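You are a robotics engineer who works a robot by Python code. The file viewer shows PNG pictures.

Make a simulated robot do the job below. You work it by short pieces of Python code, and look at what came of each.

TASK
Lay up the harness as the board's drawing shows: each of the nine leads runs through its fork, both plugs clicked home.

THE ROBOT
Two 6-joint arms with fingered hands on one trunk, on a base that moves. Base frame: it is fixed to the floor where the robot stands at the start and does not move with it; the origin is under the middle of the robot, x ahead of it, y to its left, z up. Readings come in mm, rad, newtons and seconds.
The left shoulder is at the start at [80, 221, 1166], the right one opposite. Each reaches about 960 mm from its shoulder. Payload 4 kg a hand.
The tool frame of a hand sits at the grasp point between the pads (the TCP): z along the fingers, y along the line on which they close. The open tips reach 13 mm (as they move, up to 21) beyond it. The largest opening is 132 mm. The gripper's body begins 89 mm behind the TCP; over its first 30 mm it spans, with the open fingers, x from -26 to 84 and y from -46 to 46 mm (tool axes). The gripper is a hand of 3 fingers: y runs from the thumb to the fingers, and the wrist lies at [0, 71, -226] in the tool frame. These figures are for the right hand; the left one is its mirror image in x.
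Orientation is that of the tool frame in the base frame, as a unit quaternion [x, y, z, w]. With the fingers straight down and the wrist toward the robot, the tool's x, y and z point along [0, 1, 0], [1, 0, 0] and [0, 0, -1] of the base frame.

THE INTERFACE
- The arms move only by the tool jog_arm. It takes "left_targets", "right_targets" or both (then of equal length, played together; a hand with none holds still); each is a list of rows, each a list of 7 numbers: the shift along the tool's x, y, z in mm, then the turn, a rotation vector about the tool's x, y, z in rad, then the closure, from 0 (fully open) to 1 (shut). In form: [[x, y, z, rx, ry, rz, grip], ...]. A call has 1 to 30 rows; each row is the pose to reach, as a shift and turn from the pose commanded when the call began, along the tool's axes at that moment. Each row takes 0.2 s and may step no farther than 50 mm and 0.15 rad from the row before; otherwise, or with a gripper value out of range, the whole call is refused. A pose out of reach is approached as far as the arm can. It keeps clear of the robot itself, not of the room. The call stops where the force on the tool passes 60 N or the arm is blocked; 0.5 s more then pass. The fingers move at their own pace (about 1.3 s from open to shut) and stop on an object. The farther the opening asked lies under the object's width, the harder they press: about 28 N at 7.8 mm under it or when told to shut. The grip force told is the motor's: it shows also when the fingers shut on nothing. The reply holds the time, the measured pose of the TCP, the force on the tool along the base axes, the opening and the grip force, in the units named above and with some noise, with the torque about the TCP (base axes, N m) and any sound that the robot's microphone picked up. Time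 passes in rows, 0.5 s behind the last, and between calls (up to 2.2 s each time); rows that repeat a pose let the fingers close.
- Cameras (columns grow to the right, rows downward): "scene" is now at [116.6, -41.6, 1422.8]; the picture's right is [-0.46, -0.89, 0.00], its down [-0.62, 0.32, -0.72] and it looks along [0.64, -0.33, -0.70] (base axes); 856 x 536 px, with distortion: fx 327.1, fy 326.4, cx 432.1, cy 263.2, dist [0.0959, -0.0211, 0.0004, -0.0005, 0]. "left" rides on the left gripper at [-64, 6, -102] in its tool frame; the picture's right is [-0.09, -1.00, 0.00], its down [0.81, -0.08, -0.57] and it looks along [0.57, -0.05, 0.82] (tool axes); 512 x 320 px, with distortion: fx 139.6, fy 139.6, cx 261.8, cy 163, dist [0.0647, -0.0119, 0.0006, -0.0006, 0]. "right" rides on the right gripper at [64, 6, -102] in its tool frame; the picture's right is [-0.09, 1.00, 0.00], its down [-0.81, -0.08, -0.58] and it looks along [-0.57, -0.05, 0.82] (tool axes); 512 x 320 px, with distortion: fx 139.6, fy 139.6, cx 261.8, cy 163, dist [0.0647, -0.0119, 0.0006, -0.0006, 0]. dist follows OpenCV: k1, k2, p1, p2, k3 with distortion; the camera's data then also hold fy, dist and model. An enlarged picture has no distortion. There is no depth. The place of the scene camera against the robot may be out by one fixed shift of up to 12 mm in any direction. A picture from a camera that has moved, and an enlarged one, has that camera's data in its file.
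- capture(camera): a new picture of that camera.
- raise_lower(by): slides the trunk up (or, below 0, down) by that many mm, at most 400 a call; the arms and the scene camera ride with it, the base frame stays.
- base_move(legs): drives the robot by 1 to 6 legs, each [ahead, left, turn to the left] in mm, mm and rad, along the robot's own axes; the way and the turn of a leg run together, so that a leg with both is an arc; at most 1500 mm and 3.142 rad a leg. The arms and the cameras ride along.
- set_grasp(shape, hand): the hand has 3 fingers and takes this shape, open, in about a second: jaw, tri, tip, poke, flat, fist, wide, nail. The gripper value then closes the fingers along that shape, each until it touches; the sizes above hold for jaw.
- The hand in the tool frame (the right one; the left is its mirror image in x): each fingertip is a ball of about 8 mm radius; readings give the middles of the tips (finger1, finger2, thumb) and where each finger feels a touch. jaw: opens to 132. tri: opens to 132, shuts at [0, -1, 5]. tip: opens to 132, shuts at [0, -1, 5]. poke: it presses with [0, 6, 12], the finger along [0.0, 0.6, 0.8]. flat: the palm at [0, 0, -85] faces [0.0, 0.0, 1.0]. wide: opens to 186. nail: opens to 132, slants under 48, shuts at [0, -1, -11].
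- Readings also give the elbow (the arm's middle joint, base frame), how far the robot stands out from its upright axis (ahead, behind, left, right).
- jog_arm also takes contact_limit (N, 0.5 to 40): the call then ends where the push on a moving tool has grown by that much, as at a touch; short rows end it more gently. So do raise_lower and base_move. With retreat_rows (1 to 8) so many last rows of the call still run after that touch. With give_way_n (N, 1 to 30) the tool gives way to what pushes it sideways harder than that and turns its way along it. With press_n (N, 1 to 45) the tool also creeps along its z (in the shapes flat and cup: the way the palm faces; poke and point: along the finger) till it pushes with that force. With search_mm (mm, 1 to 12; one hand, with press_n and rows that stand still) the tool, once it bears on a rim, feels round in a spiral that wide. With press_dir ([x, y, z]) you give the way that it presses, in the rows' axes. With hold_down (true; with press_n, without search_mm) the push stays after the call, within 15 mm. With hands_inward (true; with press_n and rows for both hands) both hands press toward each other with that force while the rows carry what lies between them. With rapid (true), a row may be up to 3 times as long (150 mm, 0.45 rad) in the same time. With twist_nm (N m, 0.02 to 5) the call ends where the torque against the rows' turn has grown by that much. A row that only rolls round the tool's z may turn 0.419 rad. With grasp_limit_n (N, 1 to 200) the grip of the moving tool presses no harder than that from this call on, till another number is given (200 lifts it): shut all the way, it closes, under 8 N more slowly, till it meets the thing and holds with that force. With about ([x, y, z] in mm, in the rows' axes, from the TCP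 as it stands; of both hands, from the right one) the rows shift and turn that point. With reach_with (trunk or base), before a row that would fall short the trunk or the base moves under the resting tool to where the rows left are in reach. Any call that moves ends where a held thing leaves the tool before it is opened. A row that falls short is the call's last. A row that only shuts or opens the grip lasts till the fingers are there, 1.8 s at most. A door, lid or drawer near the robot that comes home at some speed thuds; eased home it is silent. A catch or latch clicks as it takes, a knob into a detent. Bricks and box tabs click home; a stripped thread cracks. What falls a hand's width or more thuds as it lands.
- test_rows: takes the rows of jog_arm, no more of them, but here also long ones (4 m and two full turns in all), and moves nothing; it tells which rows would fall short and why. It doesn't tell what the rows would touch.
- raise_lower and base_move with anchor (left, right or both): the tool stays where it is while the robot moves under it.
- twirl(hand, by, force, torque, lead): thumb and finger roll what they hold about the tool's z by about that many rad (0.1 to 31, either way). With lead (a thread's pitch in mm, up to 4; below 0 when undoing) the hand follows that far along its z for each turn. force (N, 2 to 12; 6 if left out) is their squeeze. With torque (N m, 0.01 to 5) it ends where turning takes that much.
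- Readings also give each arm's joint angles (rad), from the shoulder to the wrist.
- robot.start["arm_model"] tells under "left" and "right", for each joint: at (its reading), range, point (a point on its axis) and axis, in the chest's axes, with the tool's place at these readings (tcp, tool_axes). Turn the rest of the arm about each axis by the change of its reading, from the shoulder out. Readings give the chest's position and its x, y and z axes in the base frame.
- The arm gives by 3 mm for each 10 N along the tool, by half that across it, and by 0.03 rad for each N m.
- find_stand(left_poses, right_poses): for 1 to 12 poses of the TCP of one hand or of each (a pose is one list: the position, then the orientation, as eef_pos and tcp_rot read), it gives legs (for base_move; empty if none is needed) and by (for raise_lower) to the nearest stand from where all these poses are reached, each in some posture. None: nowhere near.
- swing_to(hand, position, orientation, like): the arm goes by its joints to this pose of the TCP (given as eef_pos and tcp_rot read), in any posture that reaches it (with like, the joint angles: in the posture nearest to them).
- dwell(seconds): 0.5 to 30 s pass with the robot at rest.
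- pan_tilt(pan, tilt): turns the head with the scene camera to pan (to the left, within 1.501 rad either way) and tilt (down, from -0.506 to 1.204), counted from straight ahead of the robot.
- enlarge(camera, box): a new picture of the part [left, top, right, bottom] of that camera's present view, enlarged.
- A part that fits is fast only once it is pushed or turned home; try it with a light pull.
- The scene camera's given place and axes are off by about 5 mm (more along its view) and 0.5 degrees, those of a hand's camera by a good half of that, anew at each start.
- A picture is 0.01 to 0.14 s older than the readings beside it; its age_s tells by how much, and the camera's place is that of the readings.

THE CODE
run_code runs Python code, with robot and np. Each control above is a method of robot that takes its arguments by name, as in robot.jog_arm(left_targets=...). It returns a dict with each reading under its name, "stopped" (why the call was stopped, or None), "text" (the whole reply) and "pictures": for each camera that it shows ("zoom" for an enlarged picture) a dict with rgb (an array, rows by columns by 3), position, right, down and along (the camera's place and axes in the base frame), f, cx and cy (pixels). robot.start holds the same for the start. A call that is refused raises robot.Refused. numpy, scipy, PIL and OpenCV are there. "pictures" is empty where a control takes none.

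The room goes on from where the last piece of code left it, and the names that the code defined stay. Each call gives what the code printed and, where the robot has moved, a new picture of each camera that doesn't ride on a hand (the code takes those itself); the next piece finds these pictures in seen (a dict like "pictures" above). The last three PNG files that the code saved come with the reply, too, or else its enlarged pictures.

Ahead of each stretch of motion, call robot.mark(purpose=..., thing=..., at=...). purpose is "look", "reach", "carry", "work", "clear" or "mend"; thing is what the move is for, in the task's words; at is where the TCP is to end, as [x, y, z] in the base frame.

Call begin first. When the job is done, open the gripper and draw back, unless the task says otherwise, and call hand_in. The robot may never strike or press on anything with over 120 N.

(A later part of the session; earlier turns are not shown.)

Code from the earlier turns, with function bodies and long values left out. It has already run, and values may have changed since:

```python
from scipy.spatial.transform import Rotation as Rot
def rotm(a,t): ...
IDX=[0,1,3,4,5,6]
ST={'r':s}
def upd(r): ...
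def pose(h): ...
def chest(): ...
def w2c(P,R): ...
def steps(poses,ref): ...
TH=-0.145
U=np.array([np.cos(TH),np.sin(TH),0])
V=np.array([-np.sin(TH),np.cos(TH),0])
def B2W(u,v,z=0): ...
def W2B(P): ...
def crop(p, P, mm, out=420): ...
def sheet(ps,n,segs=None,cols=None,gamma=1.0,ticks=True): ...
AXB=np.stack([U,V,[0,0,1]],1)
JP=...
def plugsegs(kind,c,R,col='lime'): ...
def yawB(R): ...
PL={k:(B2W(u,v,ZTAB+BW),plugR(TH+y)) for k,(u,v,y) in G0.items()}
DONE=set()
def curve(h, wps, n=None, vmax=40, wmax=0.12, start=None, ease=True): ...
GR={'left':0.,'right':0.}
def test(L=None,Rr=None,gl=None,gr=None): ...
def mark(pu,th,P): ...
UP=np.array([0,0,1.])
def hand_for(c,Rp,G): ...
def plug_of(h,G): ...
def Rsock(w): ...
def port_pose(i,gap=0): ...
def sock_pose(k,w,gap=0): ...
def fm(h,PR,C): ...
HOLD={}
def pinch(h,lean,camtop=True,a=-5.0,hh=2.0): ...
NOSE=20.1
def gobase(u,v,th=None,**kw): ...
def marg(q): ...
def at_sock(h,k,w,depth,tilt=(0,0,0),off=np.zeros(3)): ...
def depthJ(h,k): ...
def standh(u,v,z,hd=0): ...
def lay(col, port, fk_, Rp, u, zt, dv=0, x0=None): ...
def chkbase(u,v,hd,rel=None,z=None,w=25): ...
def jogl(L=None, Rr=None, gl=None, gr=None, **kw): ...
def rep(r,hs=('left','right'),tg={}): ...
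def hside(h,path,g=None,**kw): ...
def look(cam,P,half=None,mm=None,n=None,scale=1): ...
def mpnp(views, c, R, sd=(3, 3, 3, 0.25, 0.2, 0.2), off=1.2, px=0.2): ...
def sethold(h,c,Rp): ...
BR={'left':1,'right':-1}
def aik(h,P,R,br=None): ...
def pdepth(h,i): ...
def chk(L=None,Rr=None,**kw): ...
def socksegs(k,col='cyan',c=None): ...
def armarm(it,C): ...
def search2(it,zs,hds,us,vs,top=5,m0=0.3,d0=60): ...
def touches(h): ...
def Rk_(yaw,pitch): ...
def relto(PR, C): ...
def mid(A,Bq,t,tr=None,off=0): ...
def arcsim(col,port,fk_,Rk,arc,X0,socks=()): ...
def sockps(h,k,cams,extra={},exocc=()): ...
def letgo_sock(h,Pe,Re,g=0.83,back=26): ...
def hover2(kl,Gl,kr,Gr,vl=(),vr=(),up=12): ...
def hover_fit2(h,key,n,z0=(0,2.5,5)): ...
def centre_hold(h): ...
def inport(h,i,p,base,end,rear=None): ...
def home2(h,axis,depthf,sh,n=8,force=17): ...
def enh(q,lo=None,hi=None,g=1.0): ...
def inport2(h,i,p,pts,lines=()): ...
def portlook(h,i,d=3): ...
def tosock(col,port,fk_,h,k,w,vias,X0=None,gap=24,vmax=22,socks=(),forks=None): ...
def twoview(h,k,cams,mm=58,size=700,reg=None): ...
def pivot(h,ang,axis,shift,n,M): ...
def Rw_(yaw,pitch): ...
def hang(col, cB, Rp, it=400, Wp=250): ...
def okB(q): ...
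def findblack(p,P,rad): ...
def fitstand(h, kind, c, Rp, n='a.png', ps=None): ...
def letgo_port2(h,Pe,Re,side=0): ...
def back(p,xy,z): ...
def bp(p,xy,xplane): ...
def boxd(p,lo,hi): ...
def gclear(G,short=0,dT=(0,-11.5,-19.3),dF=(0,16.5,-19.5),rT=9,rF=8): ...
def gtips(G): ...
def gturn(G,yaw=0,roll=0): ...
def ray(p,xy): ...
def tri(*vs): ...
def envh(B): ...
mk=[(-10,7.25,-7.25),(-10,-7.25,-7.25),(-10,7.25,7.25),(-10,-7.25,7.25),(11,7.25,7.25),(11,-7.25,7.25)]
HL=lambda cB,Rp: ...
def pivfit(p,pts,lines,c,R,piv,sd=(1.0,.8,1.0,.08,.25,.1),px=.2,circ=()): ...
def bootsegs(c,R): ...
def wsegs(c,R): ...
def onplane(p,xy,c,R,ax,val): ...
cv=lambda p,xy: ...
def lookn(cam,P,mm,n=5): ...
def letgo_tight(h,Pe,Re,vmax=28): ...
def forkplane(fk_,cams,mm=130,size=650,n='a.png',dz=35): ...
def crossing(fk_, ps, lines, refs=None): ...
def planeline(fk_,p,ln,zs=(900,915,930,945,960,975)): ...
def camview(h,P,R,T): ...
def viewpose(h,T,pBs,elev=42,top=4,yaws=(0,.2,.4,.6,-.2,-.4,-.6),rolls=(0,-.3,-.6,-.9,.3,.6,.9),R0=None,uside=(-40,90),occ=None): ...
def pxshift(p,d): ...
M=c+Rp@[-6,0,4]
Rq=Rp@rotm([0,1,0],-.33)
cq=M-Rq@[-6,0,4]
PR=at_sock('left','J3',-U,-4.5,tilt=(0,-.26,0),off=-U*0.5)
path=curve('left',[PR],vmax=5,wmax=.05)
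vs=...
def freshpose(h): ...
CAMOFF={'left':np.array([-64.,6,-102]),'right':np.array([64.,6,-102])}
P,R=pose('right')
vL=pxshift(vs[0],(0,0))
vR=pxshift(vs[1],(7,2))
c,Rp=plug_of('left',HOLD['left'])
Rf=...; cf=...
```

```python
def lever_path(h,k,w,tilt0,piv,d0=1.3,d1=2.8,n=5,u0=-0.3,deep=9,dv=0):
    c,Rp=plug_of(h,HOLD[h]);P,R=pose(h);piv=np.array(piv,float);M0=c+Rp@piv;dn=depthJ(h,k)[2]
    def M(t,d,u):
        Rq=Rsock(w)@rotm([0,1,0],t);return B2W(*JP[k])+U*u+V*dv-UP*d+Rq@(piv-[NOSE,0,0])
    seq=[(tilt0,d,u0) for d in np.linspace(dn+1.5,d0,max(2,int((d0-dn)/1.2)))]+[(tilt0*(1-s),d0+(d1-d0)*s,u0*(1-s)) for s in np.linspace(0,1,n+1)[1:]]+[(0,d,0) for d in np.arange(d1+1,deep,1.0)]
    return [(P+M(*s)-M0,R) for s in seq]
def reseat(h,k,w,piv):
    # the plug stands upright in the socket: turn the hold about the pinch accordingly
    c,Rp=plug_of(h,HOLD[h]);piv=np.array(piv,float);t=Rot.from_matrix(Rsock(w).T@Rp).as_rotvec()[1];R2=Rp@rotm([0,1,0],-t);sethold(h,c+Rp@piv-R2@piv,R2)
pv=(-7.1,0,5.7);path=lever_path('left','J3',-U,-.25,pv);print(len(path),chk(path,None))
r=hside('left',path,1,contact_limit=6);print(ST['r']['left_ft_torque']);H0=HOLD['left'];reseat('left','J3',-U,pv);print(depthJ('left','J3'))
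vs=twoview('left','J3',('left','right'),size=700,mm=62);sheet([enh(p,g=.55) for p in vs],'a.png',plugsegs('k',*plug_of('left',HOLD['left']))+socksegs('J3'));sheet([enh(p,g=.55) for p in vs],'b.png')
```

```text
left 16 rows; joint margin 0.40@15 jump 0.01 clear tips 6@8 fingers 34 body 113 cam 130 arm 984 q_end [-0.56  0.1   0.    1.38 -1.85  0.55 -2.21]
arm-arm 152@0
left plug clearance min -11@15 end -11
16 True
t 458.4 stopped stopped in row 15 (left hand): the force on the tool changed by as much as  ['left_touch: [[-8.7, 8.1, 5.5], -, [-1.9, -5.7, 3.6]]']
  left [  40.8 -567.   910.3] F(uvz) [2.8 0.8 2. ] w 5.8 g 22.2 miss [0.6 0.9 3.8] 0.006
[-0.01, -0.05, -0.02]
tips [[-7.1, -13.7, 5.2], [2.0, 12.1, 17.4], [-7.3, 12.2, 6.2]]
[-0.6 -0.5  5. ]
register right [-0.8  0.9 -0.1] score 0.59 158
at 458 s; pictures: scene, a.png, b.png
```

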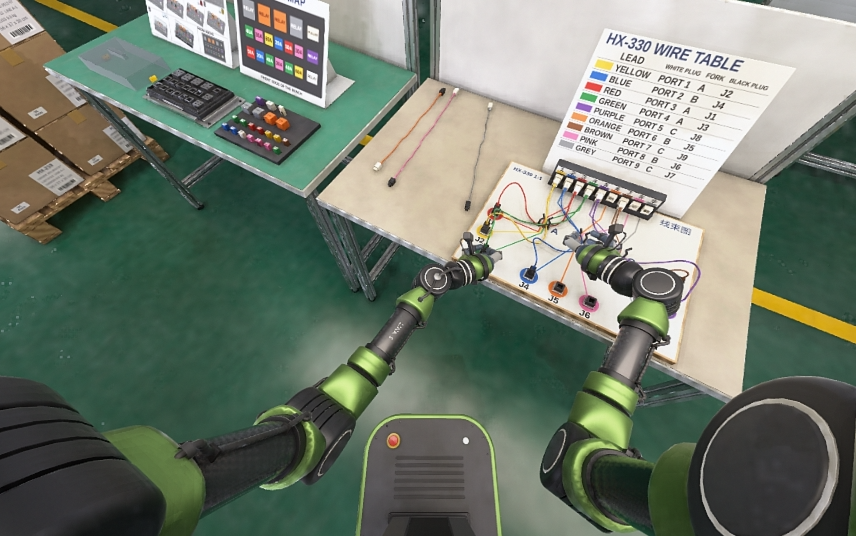

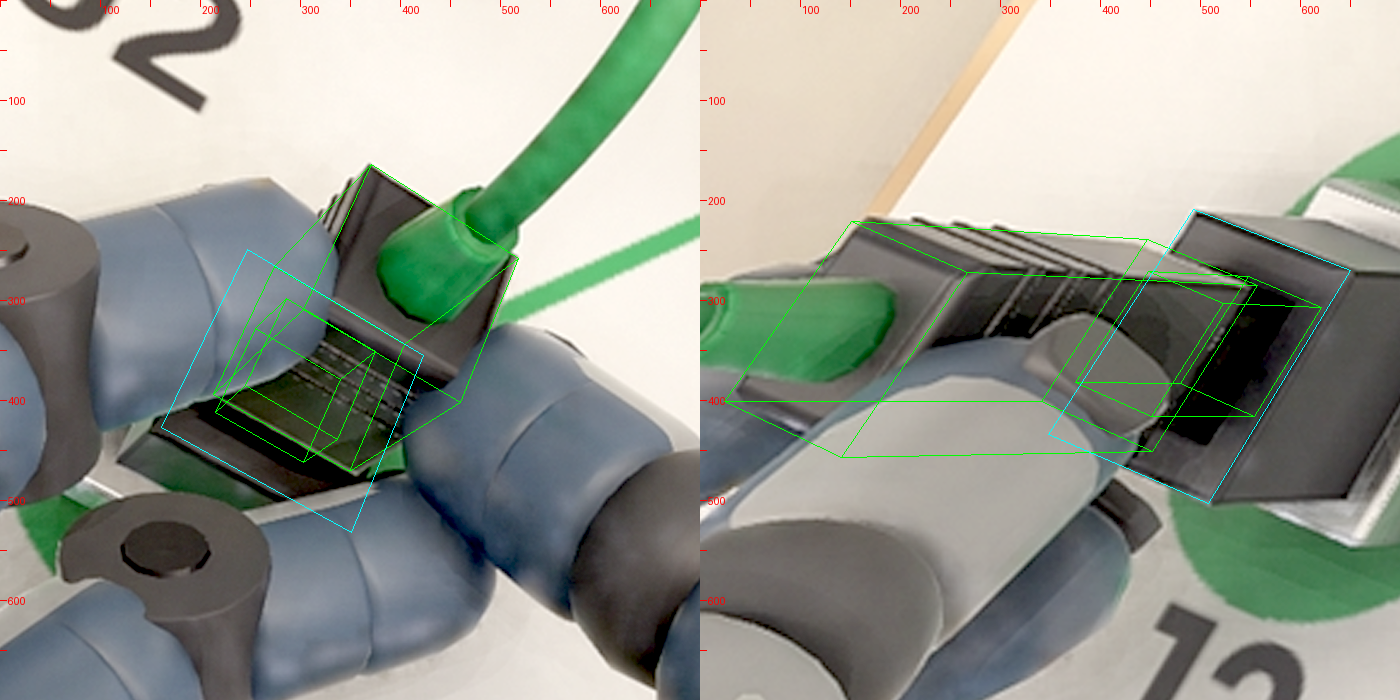

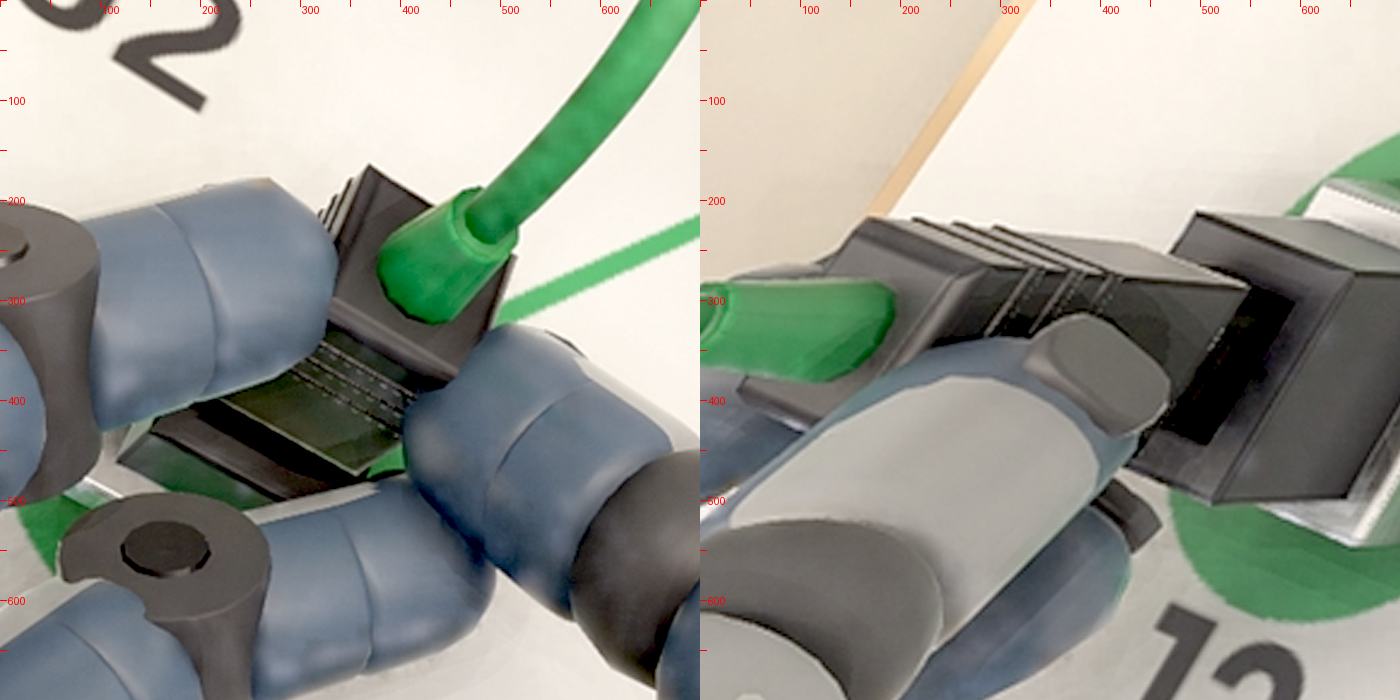

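```python
okk=home2('left',-UP,lambda:depthJ('left','J3'),U*1.7+V*0.3,n=8,force=18);print(okk)
vs=twoview('left','J3',('left','right'),size=600,mm=62);sheet([enh(p,g=.55) for p in vs],'a.png',plugsegs('k',*sock_pose('J3',-U))+socksegs('J3'));sheet([enh(p,g=.55) for p in vs],'b.png')
```

```text
t 460.6 stopped  ['left_mean force: [-1.11, 0.69, 13.05]', 'left_touch: [[-8.9, 7.5, 3.5], -, [-1.9, -5.0, 2.4]]', 'heard: snap']
  left [  40.6 -567.2  903.5] F(uvz) [-2.2  2.2 17.2] w 5.9 g 21.7 miss [-2.  -0.5 -6.8] 0.013
depth [-0.6 -0.4 11.6]
t 461.8 stopped  ['left_mean force: [0.18, 0.56, -3.94]', 'left_touch: [[-8.8, 9.4, 3.4], -, [-2.1, -4.7, 2.9]]']
  left [  41.7 -567.8  905.5] F(uvz) [ 0.9  1.5 -5.3] w 5.8 g 21.8 miss [  1.1  -0.5 -11.2] 0.018
pull 3.9 N depth [-1.3  0.3  9.8]
True
register right [-0.9  0.9 -0.1] score 0.57 142
at 462 s; pictures: scene, a.png, b.png
```

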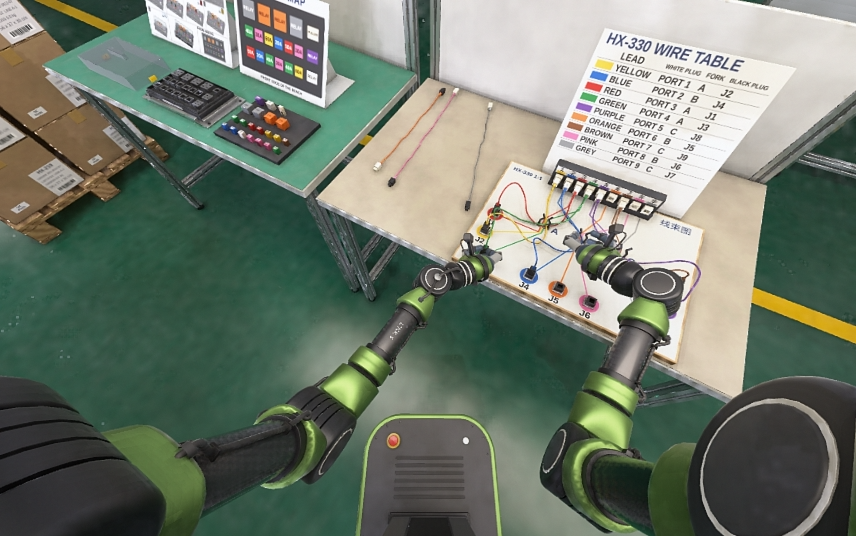

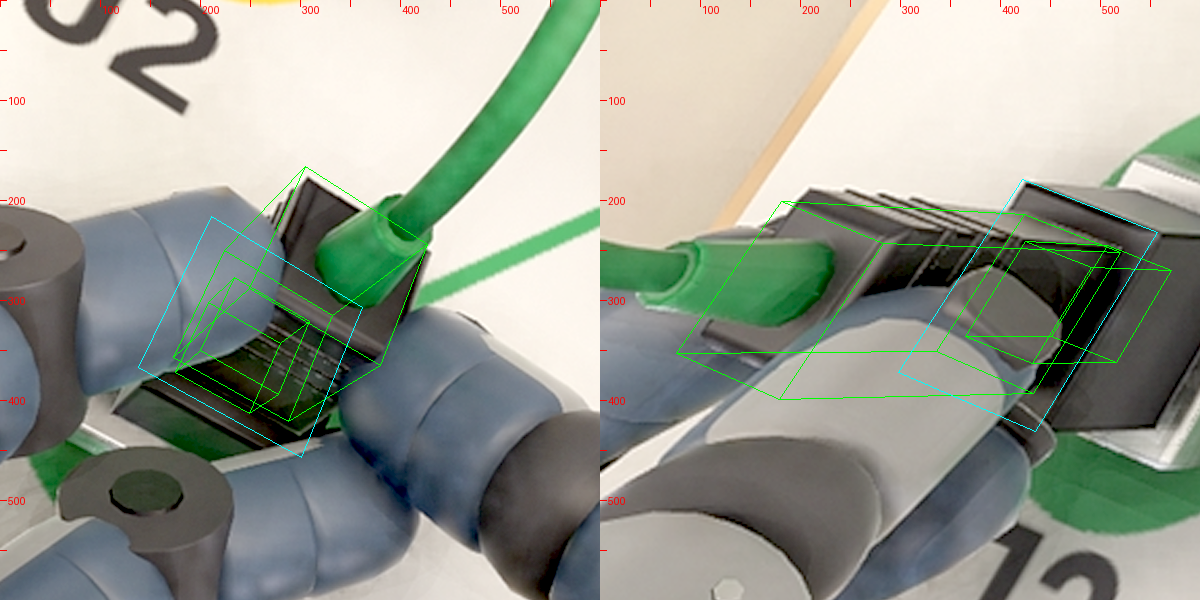

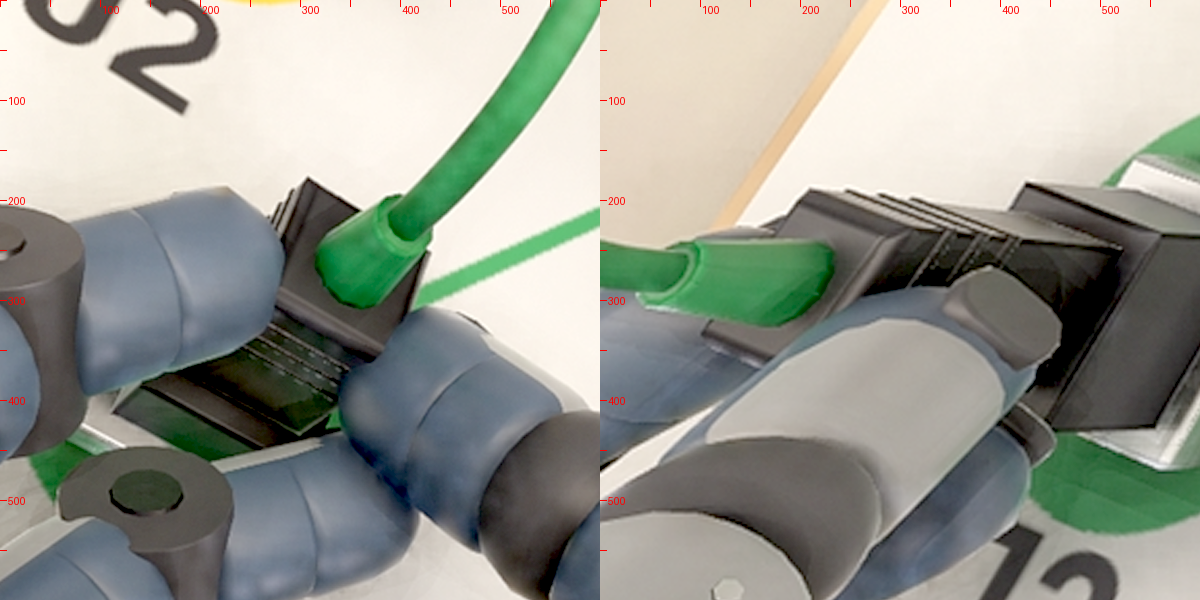

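```python
DONE.add('J3') if isinstance(DONE,set) else DONE.append('J3')
print(BR)
for k in(('orange','w'),('orange','k')): print(k,W2B(PL[k][0]),yawB(PL[k][1]))
GWo=gturn(pinch('right',1.0,True,a=-9.0),.08);GKo=pinch('left',.82,False,a=-6)
A=hand_for(*PL[('orange','w')],GWo);Bk=hand_for(*PL[('orange','k')],GKo)
for S in((-320,-50,1350,-.5),(-320,50,1350,-.5),(-300,-100,1350,-.2),(-300,-200,1350,0),(-320,-250,1350,.3),(-340,150,1350,-.7)):
    C=standh(*S);print(S,'R',fm('right',A,C),'L',fm('left',Bk,C),round(armarm([('left',Bk),('right',A)],C)))
```

```text
{'left': 1, 'right': -1}
('orange', 'w') [ 196.81 -110.95  860.3 ] -3.1356578172316016
('orange', 'k') [ 645.14 -109.96  860.3 ] 0.010458351783853903
(-320, -50, 1350, -0.5) R -9.00 L -9.00 -99
(-320, 50, 1350, -0.5) R -9.00 L -9.00 -99
(-300, -100, 1350, -0.2) R -9.00 L -9.00 -99
(-300, -200, 1350, 0) R -9.00 L -9.00 -99
(-320, -250, 1350, 0.3) R -9.00 L -9.00 -99
(-340, 150, 1350, -0.7) R -9.00 L -9.00 -99
at 462 s; pictures: none, as the robot has not moved
```

```python
def scan(h,PR,zs=(1200,1275,1350,1425),hds=(-.9,-.6,-.3,0,.3,.6),us=(-270,-320,-400),vs=(-500,-400,-300,-200,-100,0,100,200),top=4):
    for br in(1,-1):
        out=[]
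        for z in zs:
          for hd in hds:
            for u in us:
              for v in vs:
                C=standh(u,v,z,hd);q=aik(h,C[1].T@(PR[0]-C[0]),C[1].T@PR[1],br);out.append((round(float(marg(q)),2),u,v,z,hd,None if q is None else q[IDX].round(1).tolist()))
        out.sort(key=lambda a:-a[0]);print(h,br,sum(o[0]>.15 for o in out));[print('   ',o) for o in out[:top]]
scan('right',A);scan('left',Bk)
```

```text
right 1 3
    (0.17, -320, 200, 1425, 0.3, [0.4, 0.6, 0.8, 2.5, 1.8, 0.6])
    (0.16, -270, 200, 1425, 0, [0.1, 0.6, 0.7, 2.5, 1.8, 0.7])
    (0.16, -320, 200, 1425, 0.6, [0.8, 0.4, 1.0, 2.4, 1.8, 0.5])
    (0.15, -400, 100, 1425, 0.6, [0.6, 0.7, 0.5, 2.5, 1.8, 0.8])
right -1 3
    (0.17, -320, 200, 1425, 0.3, [0.4, 0.6, 0.8, -0.7, -1.8, -2.5])
    (0.16, -270, 200, 1425, 0, [0.1, 0.6, 0.7, -0.7, -1.8, -2.4])
    (0.16, -320, 200, 1425, 0.6, [0.8, 0.4, 1.0, -0.8, -1.8, -2.6])
    (0.15, -400, 100, 1425, 0.6, [0.6, 0.7, 0.5, -0.6, -1.8, -2.3])
left 1 99
    (0.41, -320, 0, 1275, -0.9, [0.5, 0.8, 1.0, 2.5, 1.5, 2.6])
    (0.4, -270, -100, 1200, -0.3, [-0.1, 0.9, 0.9, 2.5, 1.6, 2.5])
    (0.4, -270, 0, 1275, -0.9, [0.5, 0.6, 1.2, 2.5, 1.6, 2.5])
    (0.4, -320, -100, 1275, -0.6, [0.3, 0.8, 0.8, 2.5, 1.4, 2.6])
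left -1 116
    (0.8, -270, -500, 1275, -0.6, [1.0, 0.7, 1.1, -0.4, -1.2, -1.2])
    (0.79, -270, -300, 1350, -0.9, [1.0, 0.5, 1.3, -0.5, -1.2, -1.0])
    (0.78, -270, -300, 1350, -0.6, [0.6, 0.5, 1.1, -0.6, -1.2, -0.9])
    (0.76, -270, -400, 1350, -0.6, [0.8, 0.6, 1.1, -0.5, -1.1, -1.0])
at 462 s; pictures: none, as the robot has not moved
```

```python
BRsave=dict(BR);BR['left']=-1
for lw,lk in((.85,.9),(.75,.9),(.85,1.0)):
    GWo=gturn(pinch('right',lw,True,a=-9.0),.08);GKo=pinch('left',lk,False,a=-6)
    A=hand_for(*PL[('orange','w')],GWo);Bk=hand_for(*PL[('orange','k')],GKo);print(lw,lk)
    o=search2([('left',Bk),('right',A)],(1250,1300,1350,1400),(-1.0,-.8,-.6,-.4,-.2,0,.2),(-250,-290,-330,-370),(-300,-200,-100,0,100,200),top=5,m0=.25,d0=40)
BR.update(BRsave)
```

```text
0.85 0.9
(-1.56, -250, 100, 1300, -0.6, [0.18, 0.08], -62)
0.75 0.9
(-1.23, -250, 100, 1250, -0.8, [0.37, 0.11], -49)
(-1.6, -250, 200, 1250, -0.8, [0.16, 0.12], -64)
0.85 1.0
(-1.87, -250, 100, 1300, -0.6, [0.28, 0.08], -75)
at 462 s; pictures: none, as the robot has not moved
```

```python
BR['left']=-1
GWp=pinch('left',1.0,True,a=-6.5);GKp=pinch('right',.82,False,a=-6)
for col in('pink','grey'):
    A=hand_for(*PL[(col,'w')],GWp);Bk=hand_for(*PL[(col,'k')],GKp);v0=round(W2B(PL[(col,'w')][0])[1]/10)*10;print(col)
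    o=search2([('left',A),('right',Bk)],(1300,1350,1400),(-.9,-.7,-.5,-.3,0),(-240,-270,-300,-330),v0+np.array([-120,-60,0,60,120,180]),top=6,m0=.25,d0=40)
BR.update(BRsave)
```

```text
pink
(np.float64(0.89), -240, np.int64(-100), 1400, -0.5, [0.47, 0.22], 46)
(np.float64(0.76), -240, np.int64(-160), 1400, -0.3, [0.19, 0.21], 40)
(np.float64(0.66), -270, np.int64(-100), 1350, -0.5, [0.48, 0.17], 43)
(np.float64(0.66), -240, np.int64(-160), 1400, -0.5, [0.59, 0.16], 30)
(np.float64(0.58), -300, np.int64(-100), 1300, -0.5, [0.45, 0.15], 40)
(0.58, -240, np.int64(-220), 1400, -0.3, [0.35, 0.32], 23)
grey
(np.float64(0.67), -240, np.int64(-370), 1400, -0.3, [0.41, 0.17], 49)
(0.58, -240, np.int64(-430), 1300, -0.5, [0.82, 0.15], 23)
(np.float64(0.48), -240, np.int64(-430), 1350, -0.3, [0.65, 0.12], 43)
(np.float64(0.41), -270, np.int64(-370), 1350, -0.3, [0.43, 0.1], 48)
(np.float64(0.31), -300, np.int64(-370), 1300, -0.3, [0.38, 0.08], 48)
(np.float64(0.31), -240, np.int64(-430), 1400, -0.3, [0.49, 0.08], 42)
at 462 s; pictures: none, as the robot has not moved
```

```python
BR['left']=-1
def legclear(u,v,hd):
    o=[]
    for L_ in((29,-38),(27,81),(29,-1150)):
        d=np.array(L_)-[u,v];x=d@[np.cos(hd),np.sin(hd)];y=d@[-np.sin(hd),np.cos(hd)];o.append(np.hypot(max(x-236,-290-x,0),max(abs(y)-175,0))-22)
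    return round(min(o))
A=hand_for(*PL[('pink','w')],GWp);Bk=hand_for(*PL[('pink','k')],GKp)
o=search2([('left',A),('right',Bk)],(1360,1380,1400,1420),(-.6,-.5,-.4,-.3),(-230,-245,-260,-275),(-90,-110,-130,-150,-170),top=0,m0=.25,d0=40)
for x in [x for x in o if legclear(x[1],x[2],x[4])>15][:8]: print(x,legclear(x[1],x[2],x[4]))
HR=lambda cB,Rp,G=None:hand_for(B2W(*cB),Rp,G or HOLD['right'])
for u in(-30,0,30):
    for zt in(950,905):
        a=lay('pink',8,'B',Rk_(-.3,.5),u,zt);print('  ',u,zt,W2B(a[0]).round(),a[1:3])
it=[('left',hand_for(*port_pose(8,0),GWp)),('right',HR((-20,-960,1080),Rk_(0,.5),GKp)),('left',hand_for(*port_pose(8,25),GWp)),('right',HR((-20,-600,1050),Rk_(-.3,.6),GKp)),('right',HR((-50,-800,990),Rk_(0,.6),GKp)),('right',hand_for(*sock_pose('J6',-U,0),GKp)),('right',hand_for(*sock_pose('J6',-U,30),GKp))]
o=search2(it,(1400,1450,1500),(-.6,-.4,-.2,0),(-480,-520,-560),(-650,-720,-790,-860,-930),top=10)
BR.update(BRsave)
```

```text
(0.89, -260, -150, 1380, -0.4, [0.34, 0.24], 36) 19
(np.float64(0.86), -260, -130, 1360, -0.5, [0.58, 0.21], 37) 22
(0.86, -275, -150, 1360, -0.4, [0.31, 0.22], 34) 25
(0.84, -230, -130, 1380, -0.6, [0.67, 0.25], 34) 25
(0.84, -230, -150, 1380, -0.5, [0.65, 0.21], 33) 25
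(0.83, -230, -150, 1400, -0.5, [0.59, 0.28], 33) 25
(0.83, -230, -170, 1420, -0.4, [0.42, 0.32], 33) 25
(np.float64(0.81), -245, -110, 1360, -0.6, [0.68, 0.2], 37) 17
   -30 950 [ -30. -576. 1053.] ((0.0, 950.0, 40.0), 2566)
   -30 905 [ -30. -565.  937.] ((0.0, 905.2, 43.0), 1230)
   0 950 [  -0. -588. 1069.] ((-0.0, 950.0, 44.0), 988)
   0 905 [  -0. -569.  984.] ((0.3, 905.5, 47.0), 433)
   30 950 [  30. -599. 1098.] ((-0.1, 949.9, 48.0), 419)
   30 905 [  30. -578. 1029.] ((0.3, 905.3, 51.0), 189)
(np.float64(0.48), -520, -790, 1500, -0.6, [0.34, 0.15, 0.44, 0.14, 0.51, 0.27, 0.34], 83)
(np.float64(0.19), -520, -790, 1450, -0.6, [0.56, 0.06, 0.6, 0.09, 0.4, 0.39, 0.46], 91)
(np.float64(0.19), -480, -790, 1500, -0.6, [0.47, 0.08, 0.5, 0.06, 0.46, 0.28, 0.35], 93)
at 462 s; pictures: none, as the robot has not moved
```

```python
GWp=gturn(pinch('right',1.0,True,a=-8.8),.12);GKp=pinch('left',.82,False,a=-6);print(gtips(GWp),gclear(GWp))
A=hand_for(*PL[('pink','w')],GWp);Bk=hand_for(*PL[('pink','k')],GKp)
for br in(1,-1):
    BR['left']=br;print('branch',br)
    o=search2([('left',Bk),('right',A)],(1340,1370,1400),(.3,.45,.6),(-240,-260,-280),(-180,-210,-240,-270,-300),top=4,m0=.25,d0=40)
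    it=[('left',HR((-10,-600,1075),Rk_(-.3,.7),GKp)),('right',hand_for(*port_pose(8,0),GWp)),('right',hand_for(*port_pose(8,25),GWp)),('left',HR((-50,-800,990),Rk_(0,.6),GKp)),('left',hand_for(*sock_pose('J6',-U,0),GKp)),('left',hand_for(*sock_pose('J6',-U,30),GKp))]
    o=search2(it,(1400,1450,1500),(0,.2,.4,.6,.8),(-480,-520,-560,-600),(-720,-790,-860,-930,-1000),top=6)
BR.update(BRsave)
```

```text
[[-10.6, 15.0, 2.0], [-7.2, -13.7, 2.0], [3.5, -0.2, 19.0]] [-0.6 -2.9 18.1]
branch 1
(1.17, -240, -210, 1400, 0.45, [0.33, 0.41], 47)
(np.float64(1.13), -240, -300, 1400, 0.6, [0.28, 0.43], 63)
(1.12, -260, -210, 1370, 0.45, [0.29, 0.4], 45)
(np.float64(1.11), -240, -240, 1400, 0.45, [0.28, 0.33], 55)
(np.float64(0.84), -560, -930, 1500, 0.8, [0.26, 0.37, 0.56, 0.26, 0.25, 0.31], 253)
(np.float64(0.79), -600, -860, 1400, 0.8, [0.24, 0.65, 0.8, 0.24, 0.3, 0.31], 234)
(np.float64(0.65), -560, -1000, 1450, 0.8, [0.19, 0.55, 0.66, 0.27, 0.47, 0.53], 283)
(np.float64(0.5), -560, -860, 1450, 0.8, [0.15, 0.7, 0.77, 0.24, 0.23, 0.32], 235)
(np.float64(0.47), -560, -930, 1450, 0.8, [0.14, 0.65, 0.76, 0.26, 0.35, 0.42], 262)
(np.float64(0.44), -520, -860, 1500, 0.8, [0.13, 0.7, 0.68, 0.24, 0.15, 0.23], 231)
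branch -1
(1.17, -240, -210, 1400, 0.45, [0.33, 0.41], 47)
(np.float64(1.13), -240, -300, 1400, 0.6, [0.28, 0.43], 63)
(1.12, -260, -210, 1370, 0.45, [0.29, 0.4], 45)
(np.float64(1.11), -240, -240, 1400, 0.45, [0.28, 0.33], 55)
(np.float64(0.84), -560, -930, 1500, 0.8, [0.26, 0.37, 0.56, 0.51, 0.25, 0.31], 253)
(np.float64(0.79), -600, -860, 1400, 0.8, [0.24, 0.65, 0.8, 0.36, 0.3, 0.38], 234)
(np.float64(0.65), -560, -1000, 1450, 0.8, [0.19, 0.55, 0.66, 0.35, 0.47, 0.53], 283)
(np.float64(0.5), -560, -860, 1450, 0.8, [0.15, 0.7, 0.77, 0.49, 0.23, 0.32], 235)
(np.float64(0.47), -560, -930, 1450, 0.8, [0.14, 0.65, 0.76, 0.41, 0.35, 0.42], 262)
(np.float64(0.44), -520, -860, 1500, 0.8, [0.13, 0.7, 0.68, 0.51, 0.15, 0.23], 231)
at 462 s; pictures: none, as the robot has not moved
```

```python
o=search2([('left',Bk),('right',A)],(1400,1425,1450),(.45,.55,.65),(-220,-240,-260),(-200,-230,-260,-290),top=0,m0=.25,d0=40)
for z in(1400,1425,1450):
    for x in [x for x in o if legclear(x[1],x[2],x[4])>25 and x[3]==z][:3]: print(x,legclear(x[1],x[2],x[4]))
```

```text
(np.float64(1.24), -240, -260, 1400, 0.55, [0.31, 0.46], 55) 87
(np.float64(1.24), -220, -260, 1400, 0.65, [0.31, 0.72], 51) 75
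(np.float64(1.19), -220, -230, 1400, 0.55, [0.3, 0.66], 48) 55
(np.float64(1.32), -220, -260, 1425, 0.55, [0.33, 0.48], 57) 70
(np.float64(1.29), -220, -230, 1425, 0.45, [0.32, 0.38], 54) 50
(1.23, -220, -230, 1425, 0.55, [0.33, 0.54], 49) 55
(np.float64(1.06), -220, -200, 1450, 0.45, [0.3, 0.27], 51) 37
(np.float64(0.77), -220, -260, 1450, 0.55, [0.19, 0.3], 61) 70
(np.float64(0.64), -220, -290, 1450, 0.55, [0.26, 0.16], 70) 86
at 462 s; pictures: none, as the robot has not moved
```

```python
SP=(-245,-250,1400,.53);CP=standh(SP[0],SP[1],1450,SP[3])
Le=relto((Bk[0]+UP*185-U*35,Bk[1]@rotm([1,0,0],0)),CP);Re=relto((A[0]+UP*215-U*90,A[1]),CP)
# the left hand keeps its plug-side pitch a little steeper on the way
Le=relto(HR((125,-187,1040),Rk_(0,.35),GKp),CP)
print(W2B(Le[0]).round(),W2B(Re[0]).round(),fm('left',Le,chest()),fm('right',Re,chest()))
P,R=pose('left');S1=(P-R[:,2]*28+UP*5,R)
pl=[(P-UP*2.0,R)]*2+curve('left',[S1,mid(S1,Le,.45,.35,UP*20),Le],vmax=28)
pr=[pose('right')]+curve('right',[Re],n=len(pl)-1)
GR['left']=.83;print(len(pl),steps(pl,pose('left')),steps(pr,pose('right')));ok=chk(pl,pr) and test(pl,pr,.83,.83)
print(chkbase(SP[0],SP[1],SP[3],{'left':w2c(*pl[-1]),'right':w2c(*pr[-1])}))
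```

```text
[-164. -671. 1052.] [ 281. -643. 1085.] -0.01 [-0.8, 0.4, 1.7, -2.5, 2.0, -0.5] 0.70 [0.2, 0.4, 1.6, 0.4, -1.3, 1.1]
17 (np.float64(29.100073205585783), 0.13577227649017995) (np.float64(15.656745527469383), 0.03410564196582058)
left 17 rows; joint margin -0.01@16 jump 0.27 clear tips -49@0 fingers 31 body 104 cam 127 arm 981 q_end [-0.78  0.44  0.    1.66 -2.51  2.01 -0.47]
right 17 rows; joint margin 0.34@0 jump 0.05 clear tips 93@8 fingers 110 body 117 cam 181 arm 222 q_end [ 0.18  0.38  0.    1.64  0.44 -1.3   1.09]
arm-arm 7@16
base way {'left': (163, 13, -0.01, [127.0, -191.0, 1050.0]), 'right': (180, 13, 0.7, [572.0, -153.0, 1084.0])}
True
at 462 s; pictures: none, as the robot has not moved
```

```python
Le=relto(HR((95,-175,1030),Rk_(0,.55),GKp),CP);Re=relto((A[0]+UP*205-U*70,A[1]),CP)
pl=[(P-UP*2.0,R)]*2+curve('left',[S1,mid(S1,Le,.45,.35,UP*20),Le],vmax=28)
pr=[pose('right')]+curve('right',[Re],n=len(pl)-1)
ok=chk(pl,pr) and test(pl,pr,.83,.83) and chkbase(SP[0],SP[1],SP[3],{'left':w2c(*pl[-1]),'right':w2c(*pr[-1])})
if ok:
    HOLD.pop('left',None);mark('clear','green black plug',pl[-1][0]);jogl(pl,pr,[.87,.83]+[.83]*(len(pl)-2),.83)
    sheet([look('scene',B2W(200,-680,890),mm=560)],'b.png');ps=forkplane('A',('scene','right'),mm=120,dz=25)
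```

```text
left 15 rows; joint margin 0.06@14 jump 0.27 clear tips -49@0 fingers 31 body 104 cam 127 arm 981 q_end [-0.8   0.26  0.    1.95 -2.59  1.94 -0.54]
right 15 rows; joint margin 0.34@0 jump 0.06 clear tips 85@7 fingers 110 body 117 cam 181 arm 216 q_end [ 0.19  0.42  0.    1.55  0.46 -1.26  1.05]
arm-arm 39@14
test: every row is in reach
base way {'left': (154, 16, 0.06, [95.0, -179.0, 1040.0]), 'right': (167, 11, 0.75, [592.0, -153.0, 1074.0])}
t 466.1 stopped  []
  left [-195.9 -658.6 1044.6] F(uvz) [0.1 0.5 0.1] w 22.2 g 0.0 miss [ 0.1 -0.   2.6] 0.005
  right [ 300.1 -643.2 1075.5] F(uvz) [-0.2  0.1 -0.7] w 23.5 g 0.1 miss [-1.3 -0.3  0.8] 0.003
at 466 s; pictures: scene, b.png, a.png
```

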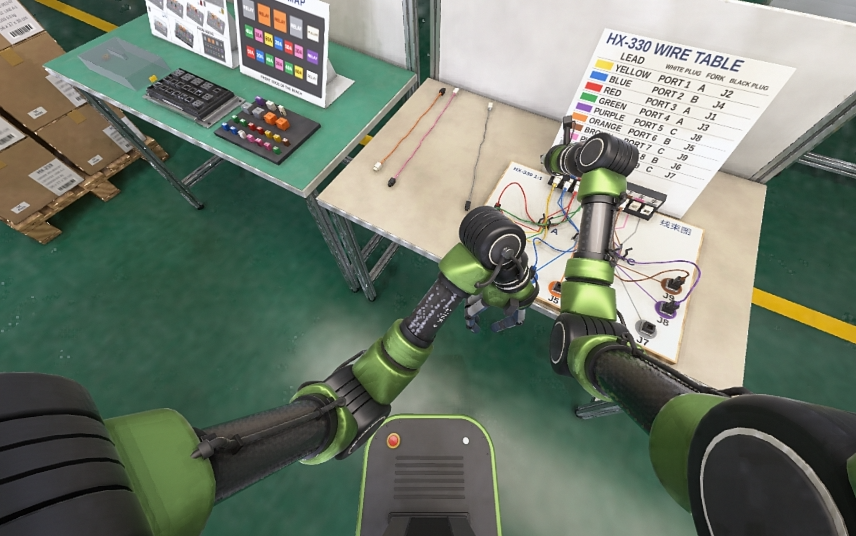

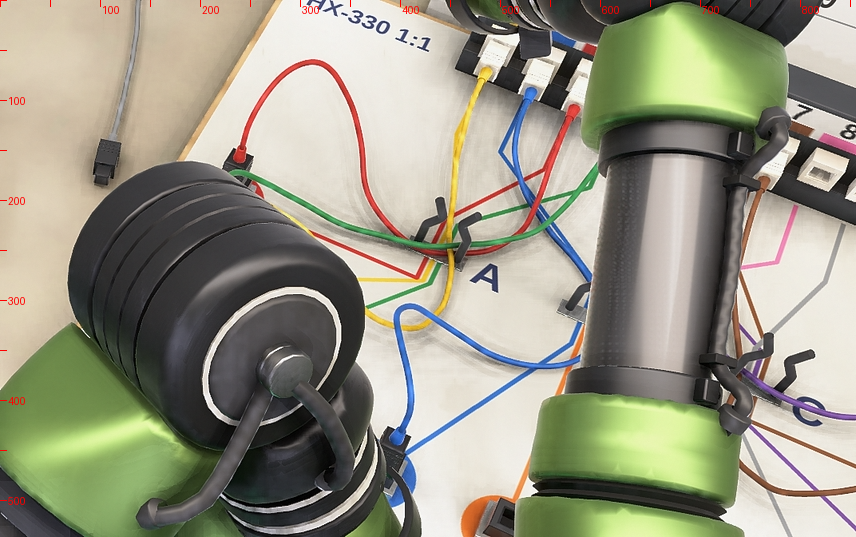

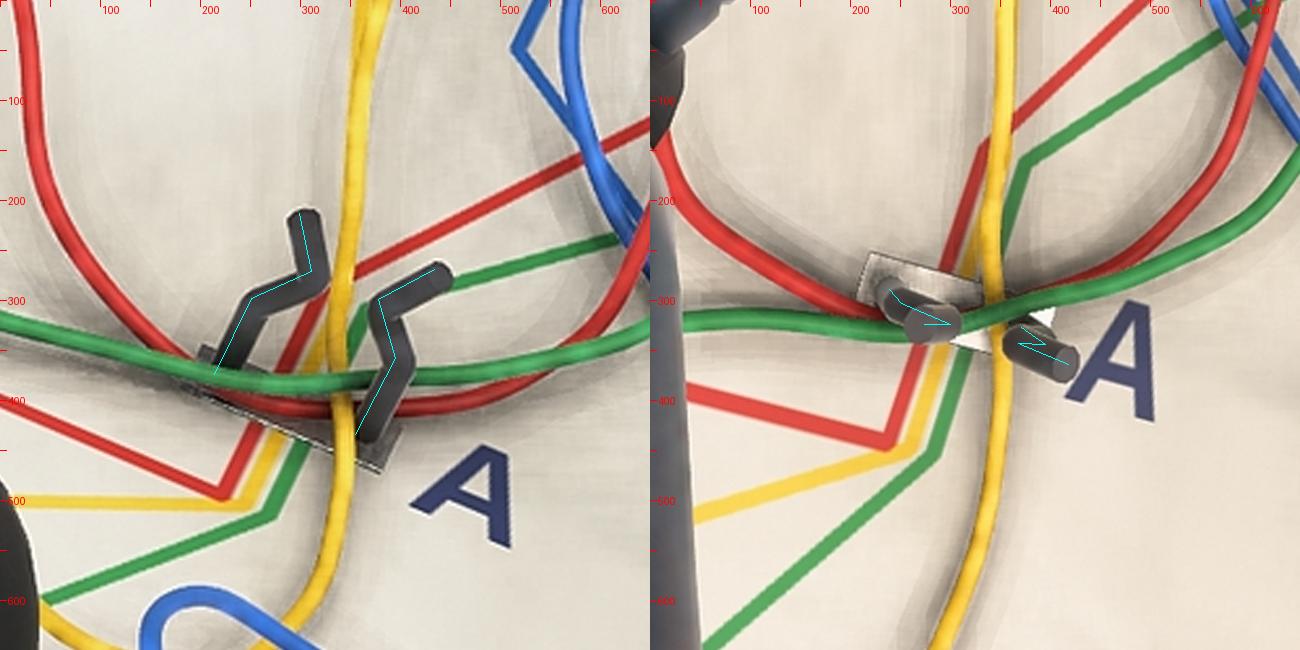

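```python
mark('reach','pink lead, white and black plug',A[0]);gobase(SP[0],SP[1],TH+SP[3]);r=upd(robot.raise_lower(by=round(1400-chest()[0][2])));rep(r)
for k in(('pink','w'),('pink','k')):
    c,Rp=PL[k];sheet([crop(look(cm,c,mm=120),c,80,400) for cm in('scene','right' if k[1]=='w' else 'left')],'a.png' if k[1]=='w' else 'b.png',plugsegs(k[1],c,Rp))
pl,pr,ok=hover2(('pink','k'),GKp,('pink','w'),GWp);print(ok,len(pl))
```

```text
t 470.0 stopped  []
  left [ 101.  -180.6 1043.1] F(uvz) [1.  0.8 0.3] w 22.2 g 0.1
  right [ 597.6 -157.4 1074.1] F(uvz) [ 0.9  0.1 -0.1] w 23.5 g 0.1
base [-240.74 -252.55] 0.523
t 471.2 stopped  []
  left [ 101.  -180.3  992.5] F(uvz) [ 0.5 -0.5 -0.3] w 22.2 g 0.1
  right [ 597.9 -157.7 1024.4] F(uvz) [-0.5 -0.1 -0.4] w 23.5 g 0.0
(np.float64(23.604580409738087), 0.13565010007536218) (np.float64(28.97198349924065), 0.00019294809235075492)
left 7 rows; joint margin 0.05@0 jump 0.26 clear tips -8@6 fingers 11 body 44 cam 24 arm 161 q_end [-0.71  0.68  0.    0.77 -2.48  1.74 -0.63]
right 7 rows; joint margin 0.53@6 jump 0.14 clear tips -8@6 fingers 5 body 29 cam 89 arm 134 q_end [ 0.22  0.6   0.    0.83  0.65 -0.81  0.69]
arm-arm 24@2
test: every row is in reach
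True 7
at 471 s; pictures: scene, a.png, b.png
```

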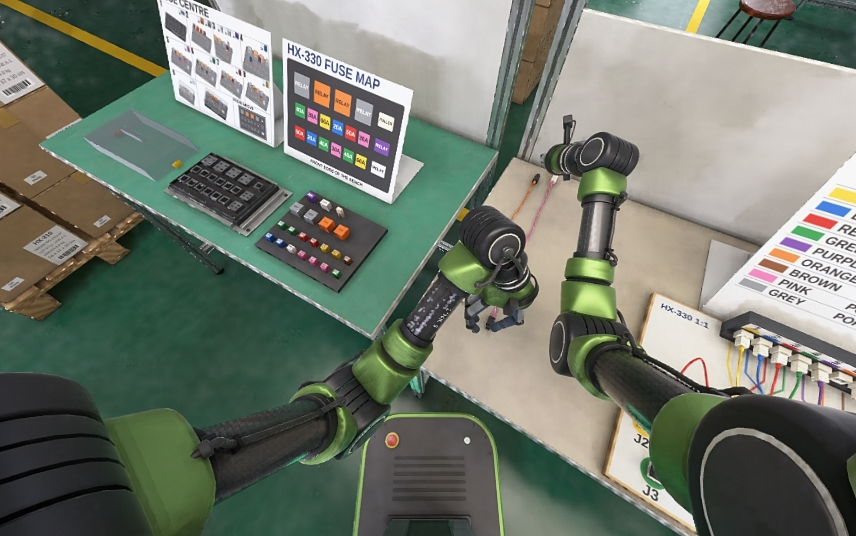

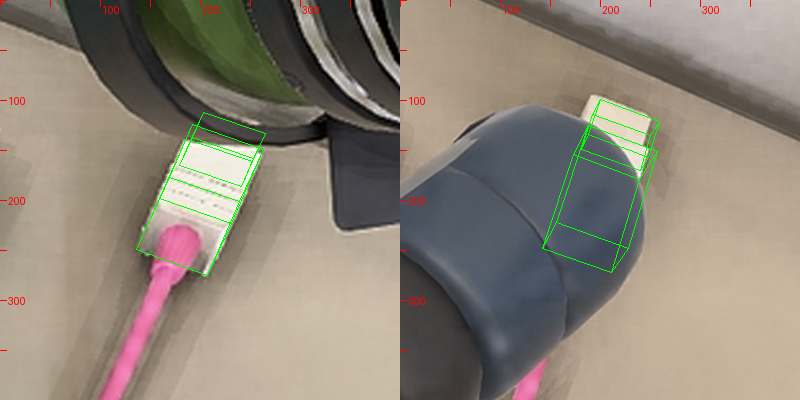

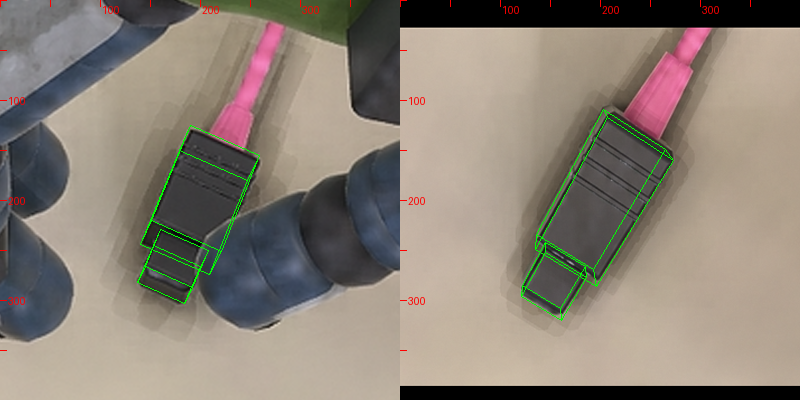

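```python
def fingpts(P,R,g):
    w=(1-g)*66;o=[]
    for tip,j1,j2,rr in(((0,-9-w,4),(0,-10.4,-20),(0,-24,-48),(9,10.5,12)),((12,8+w,5),(0,15,-21),(0,23.5,-48),(8,9.5,11)),((-12,8+w,5),(0,15,-21),(0,23.5,-48),(8,9.5,11))):
        k=[np.array(tip),np.array(tip)+j1,np.array(tip)+j2]
        for a_,b_,r1,r2 in((k[0],k[1],rr[0],rr[1]),(k[1],k[2],rr[1],rr[2])): o+=[(P+R@(a_+(b_-a_)*t),r1+(r2-r1)*t) for t in np.linspace(0,1,8)]
    return o
def plugclear(P,R,g,key):
    c,Rp=PL[key];return round(float(min(boxd(Rp.T@(x-c),np.array([-21,-7.3,-7.3]),np.array([20,7.3,7.3]))-r_ for x,r_ in fingpts(P,R,g))),1)
print('thumb to orange black',plugclear(*A,.86,('orange','k')),plugclear(A[0]+UP*12,A[1],.835,('orange','k')),'left to orange white',plugclear(*Bk,.86,('orange','w')))
jogl(pl,pr,.835,.835)
c,Rp=PL[('pink','w')];qw=crop(look('right',c,mm=80),c+Rp[:,0]*3,44,800);ck,Rk0=PL[('pink','k')];qk=crop(look('left',ck,mm=80),ck,44,800)
sheet([enh(qw,g=1.4)],'a.png');sheet([enh(qk,g=.6)],'b.png')
```

```text
thumb to orange black -3.6 4.0 left to orange white 31.7
t 473.8 stopped  []
  left [ 168.7 -190.3  881.2] F(uvz) [ 0.5  0.8 -1.4] w 22.2 g 0.0 miss [-0.6 -0.3  0.5] 0.003
  right [ 661.9 -155.7  878.9] F(uvz) [-0.1  0.1  0.1] w 23.5 g 0.0 miss [ 0.1 -2.3 -1.9] 0.005
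at 474 s; pictures: scene, a.png, b.png
```

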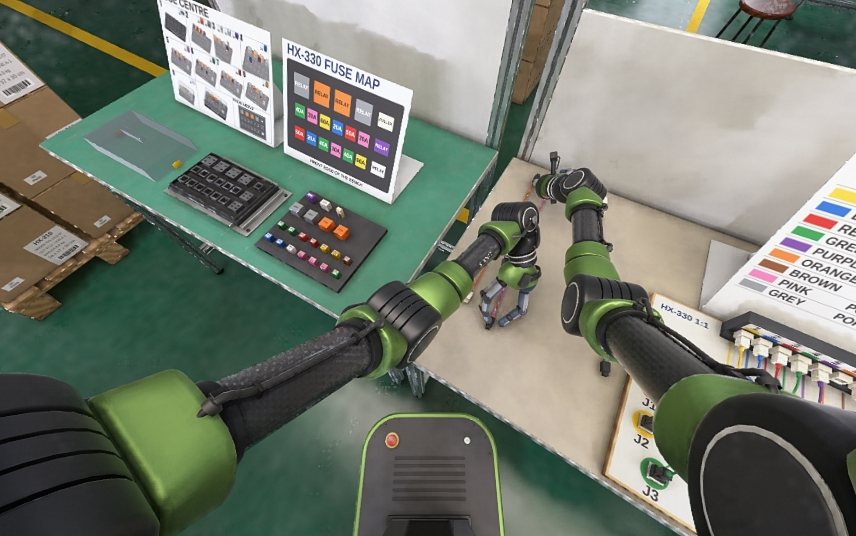

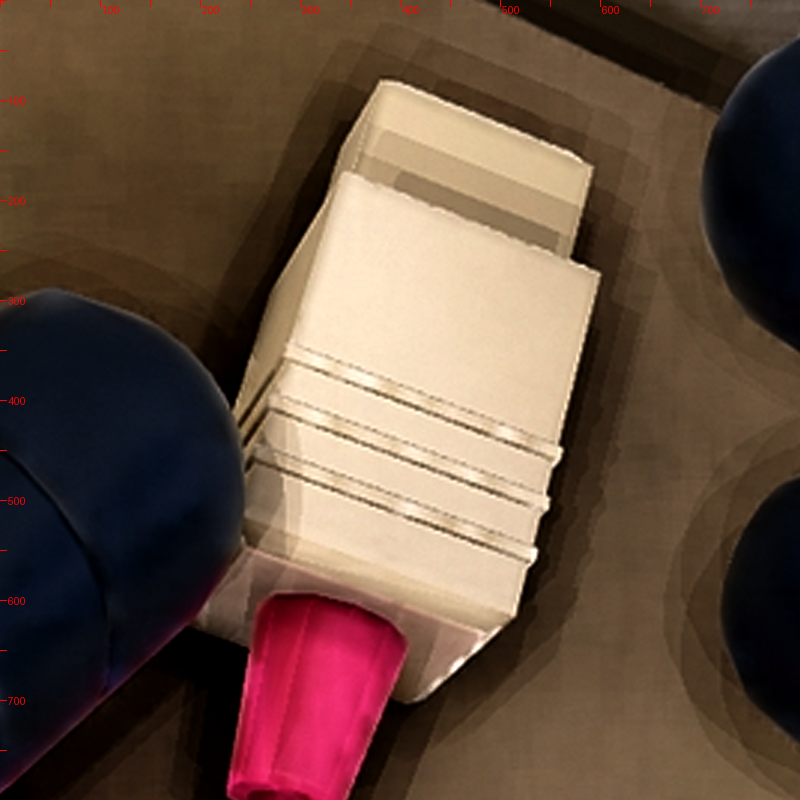

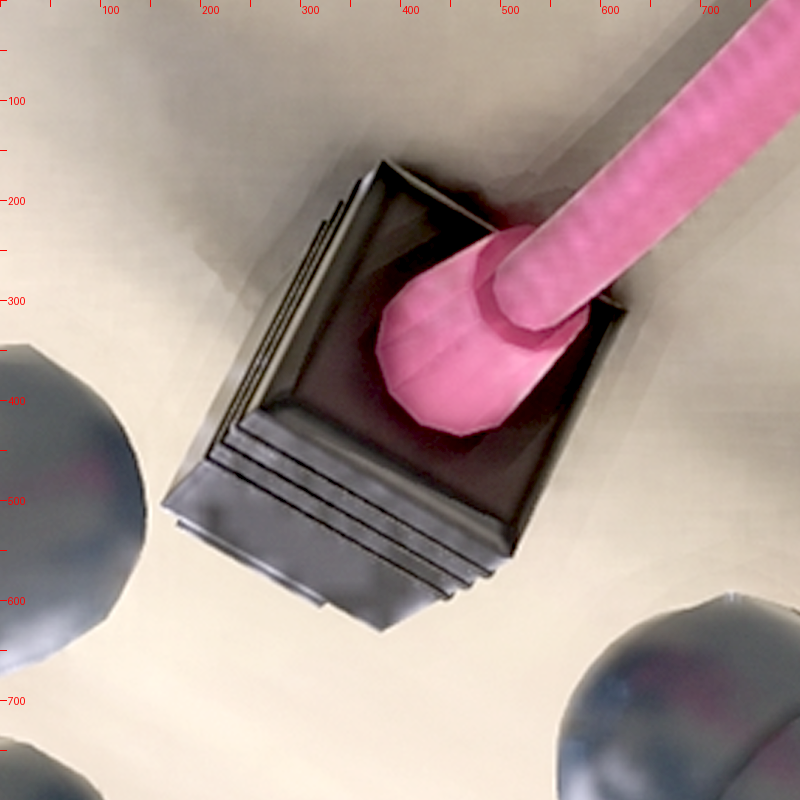

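```python
c1,R1=mpnp([(qw,[((19.6,6.33,3.4),(381,80)),((19.6,-6.33,3.4),(594,166)),((11,7.25,7.25),(342,171)),((11,-7.25,7.25),(600,272)),((-9.7,-7.25,7.25),(517,615)),((-9.7,-7.25,-7.25),(419,699))],[])],c,Rp,sd=(3,3,3,.01,.01,.1));print(W2B(c1),yawB(R1))
c2,R2=mpnp([(qk,list(zip(mk,[(628,311),(384,159),(514,554),(240,415),(381,632),(162,503)]))+[((19.8,5,5),(323,606)),((19.8,-5,5),(176,523))],[])],ck,Rk0,sd=(1.5,3,3,.01,.01,.1));print(W2B(c2),yawB(R2))
for lean in(1.0,.9,.8):
    for yw,a_ in((.12,-8.8),(.18,-8.2)):
        G=gturn(pinch('right',lean,True,a=a_),yw);print(lean,yw,plugclear(*hand_for(c1,R1,G),.86,('orange','k')),gclear(G)[0],gtips(G))
sheet([crop(look('right',PL[('orange','k')][0],mm=160),PL[('orange','k')][0],110,600)],'a.png',plugsegs('k',*PL[('orange','k')]))
```

```text
pnp d [-1.6  0.6  2.4] [0.002, 0.001, -0.003] off [] sd [0.41 0.19 0.71 0.01 0.01 0.01] res [ 0.   0.  -0.2  0.   0.2 -0.1 -0.  -0.1 -0.2  0.1  0.2  0. ]
[ 669.89 -156.04  862.68] 0.054681962193139366
pnp d [-2.9 -1.   2.3] [0.0, 0.017, -0.005] off [] sd [0.81 0.16 0.35 0.01 0.01 0.01] res [-0.1 -0.  -0.1  0.  -0.2  0.1  0.9 -0.3 -0.  -0.1 -0.   0.2 -0.1 -0.   0.2  0.2]
[ 166.77 -185.51  862.61] -3.063910351705098
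1.0 0.12 -2.2 -0.6 [[-10.6, 15.0, 2.0], [-7.2, -13.7, 2.0], [3.5, -0.2, 19.0]]
1.0 0.18 -0.3 -0.1 [[-10.9, 14.8, 2.0], [-5.7, -13.5, 2.0], [4.1, 0.5, 19.0]]
0.9 0.12 -0.3 -0.7 [[-10.6, 15.0, 2.0], [-7.2, -13.7, 2.0], [5.1, -0.0, 17.7]]
0.9 0.18 1.1 -0.2 [[-10.9, 14.8, 2.0], [-5.7, -13.5, 2.0], [5.7, 0.8, 17.7]]
0.8 0.12 1.3 -0.8 [[-10.6, 15.0, 2.0], [-7.2, -13.7, 2.0], [6.6, 0.2, 16.2]]
0.8 0.18 2.6 -0.3 [[-10.9, 14.8, 2.0], [-5.7, -13.5, 2.0], [7.1, 1.1, 16.2]]
at 474 s; pictures: a.png
```

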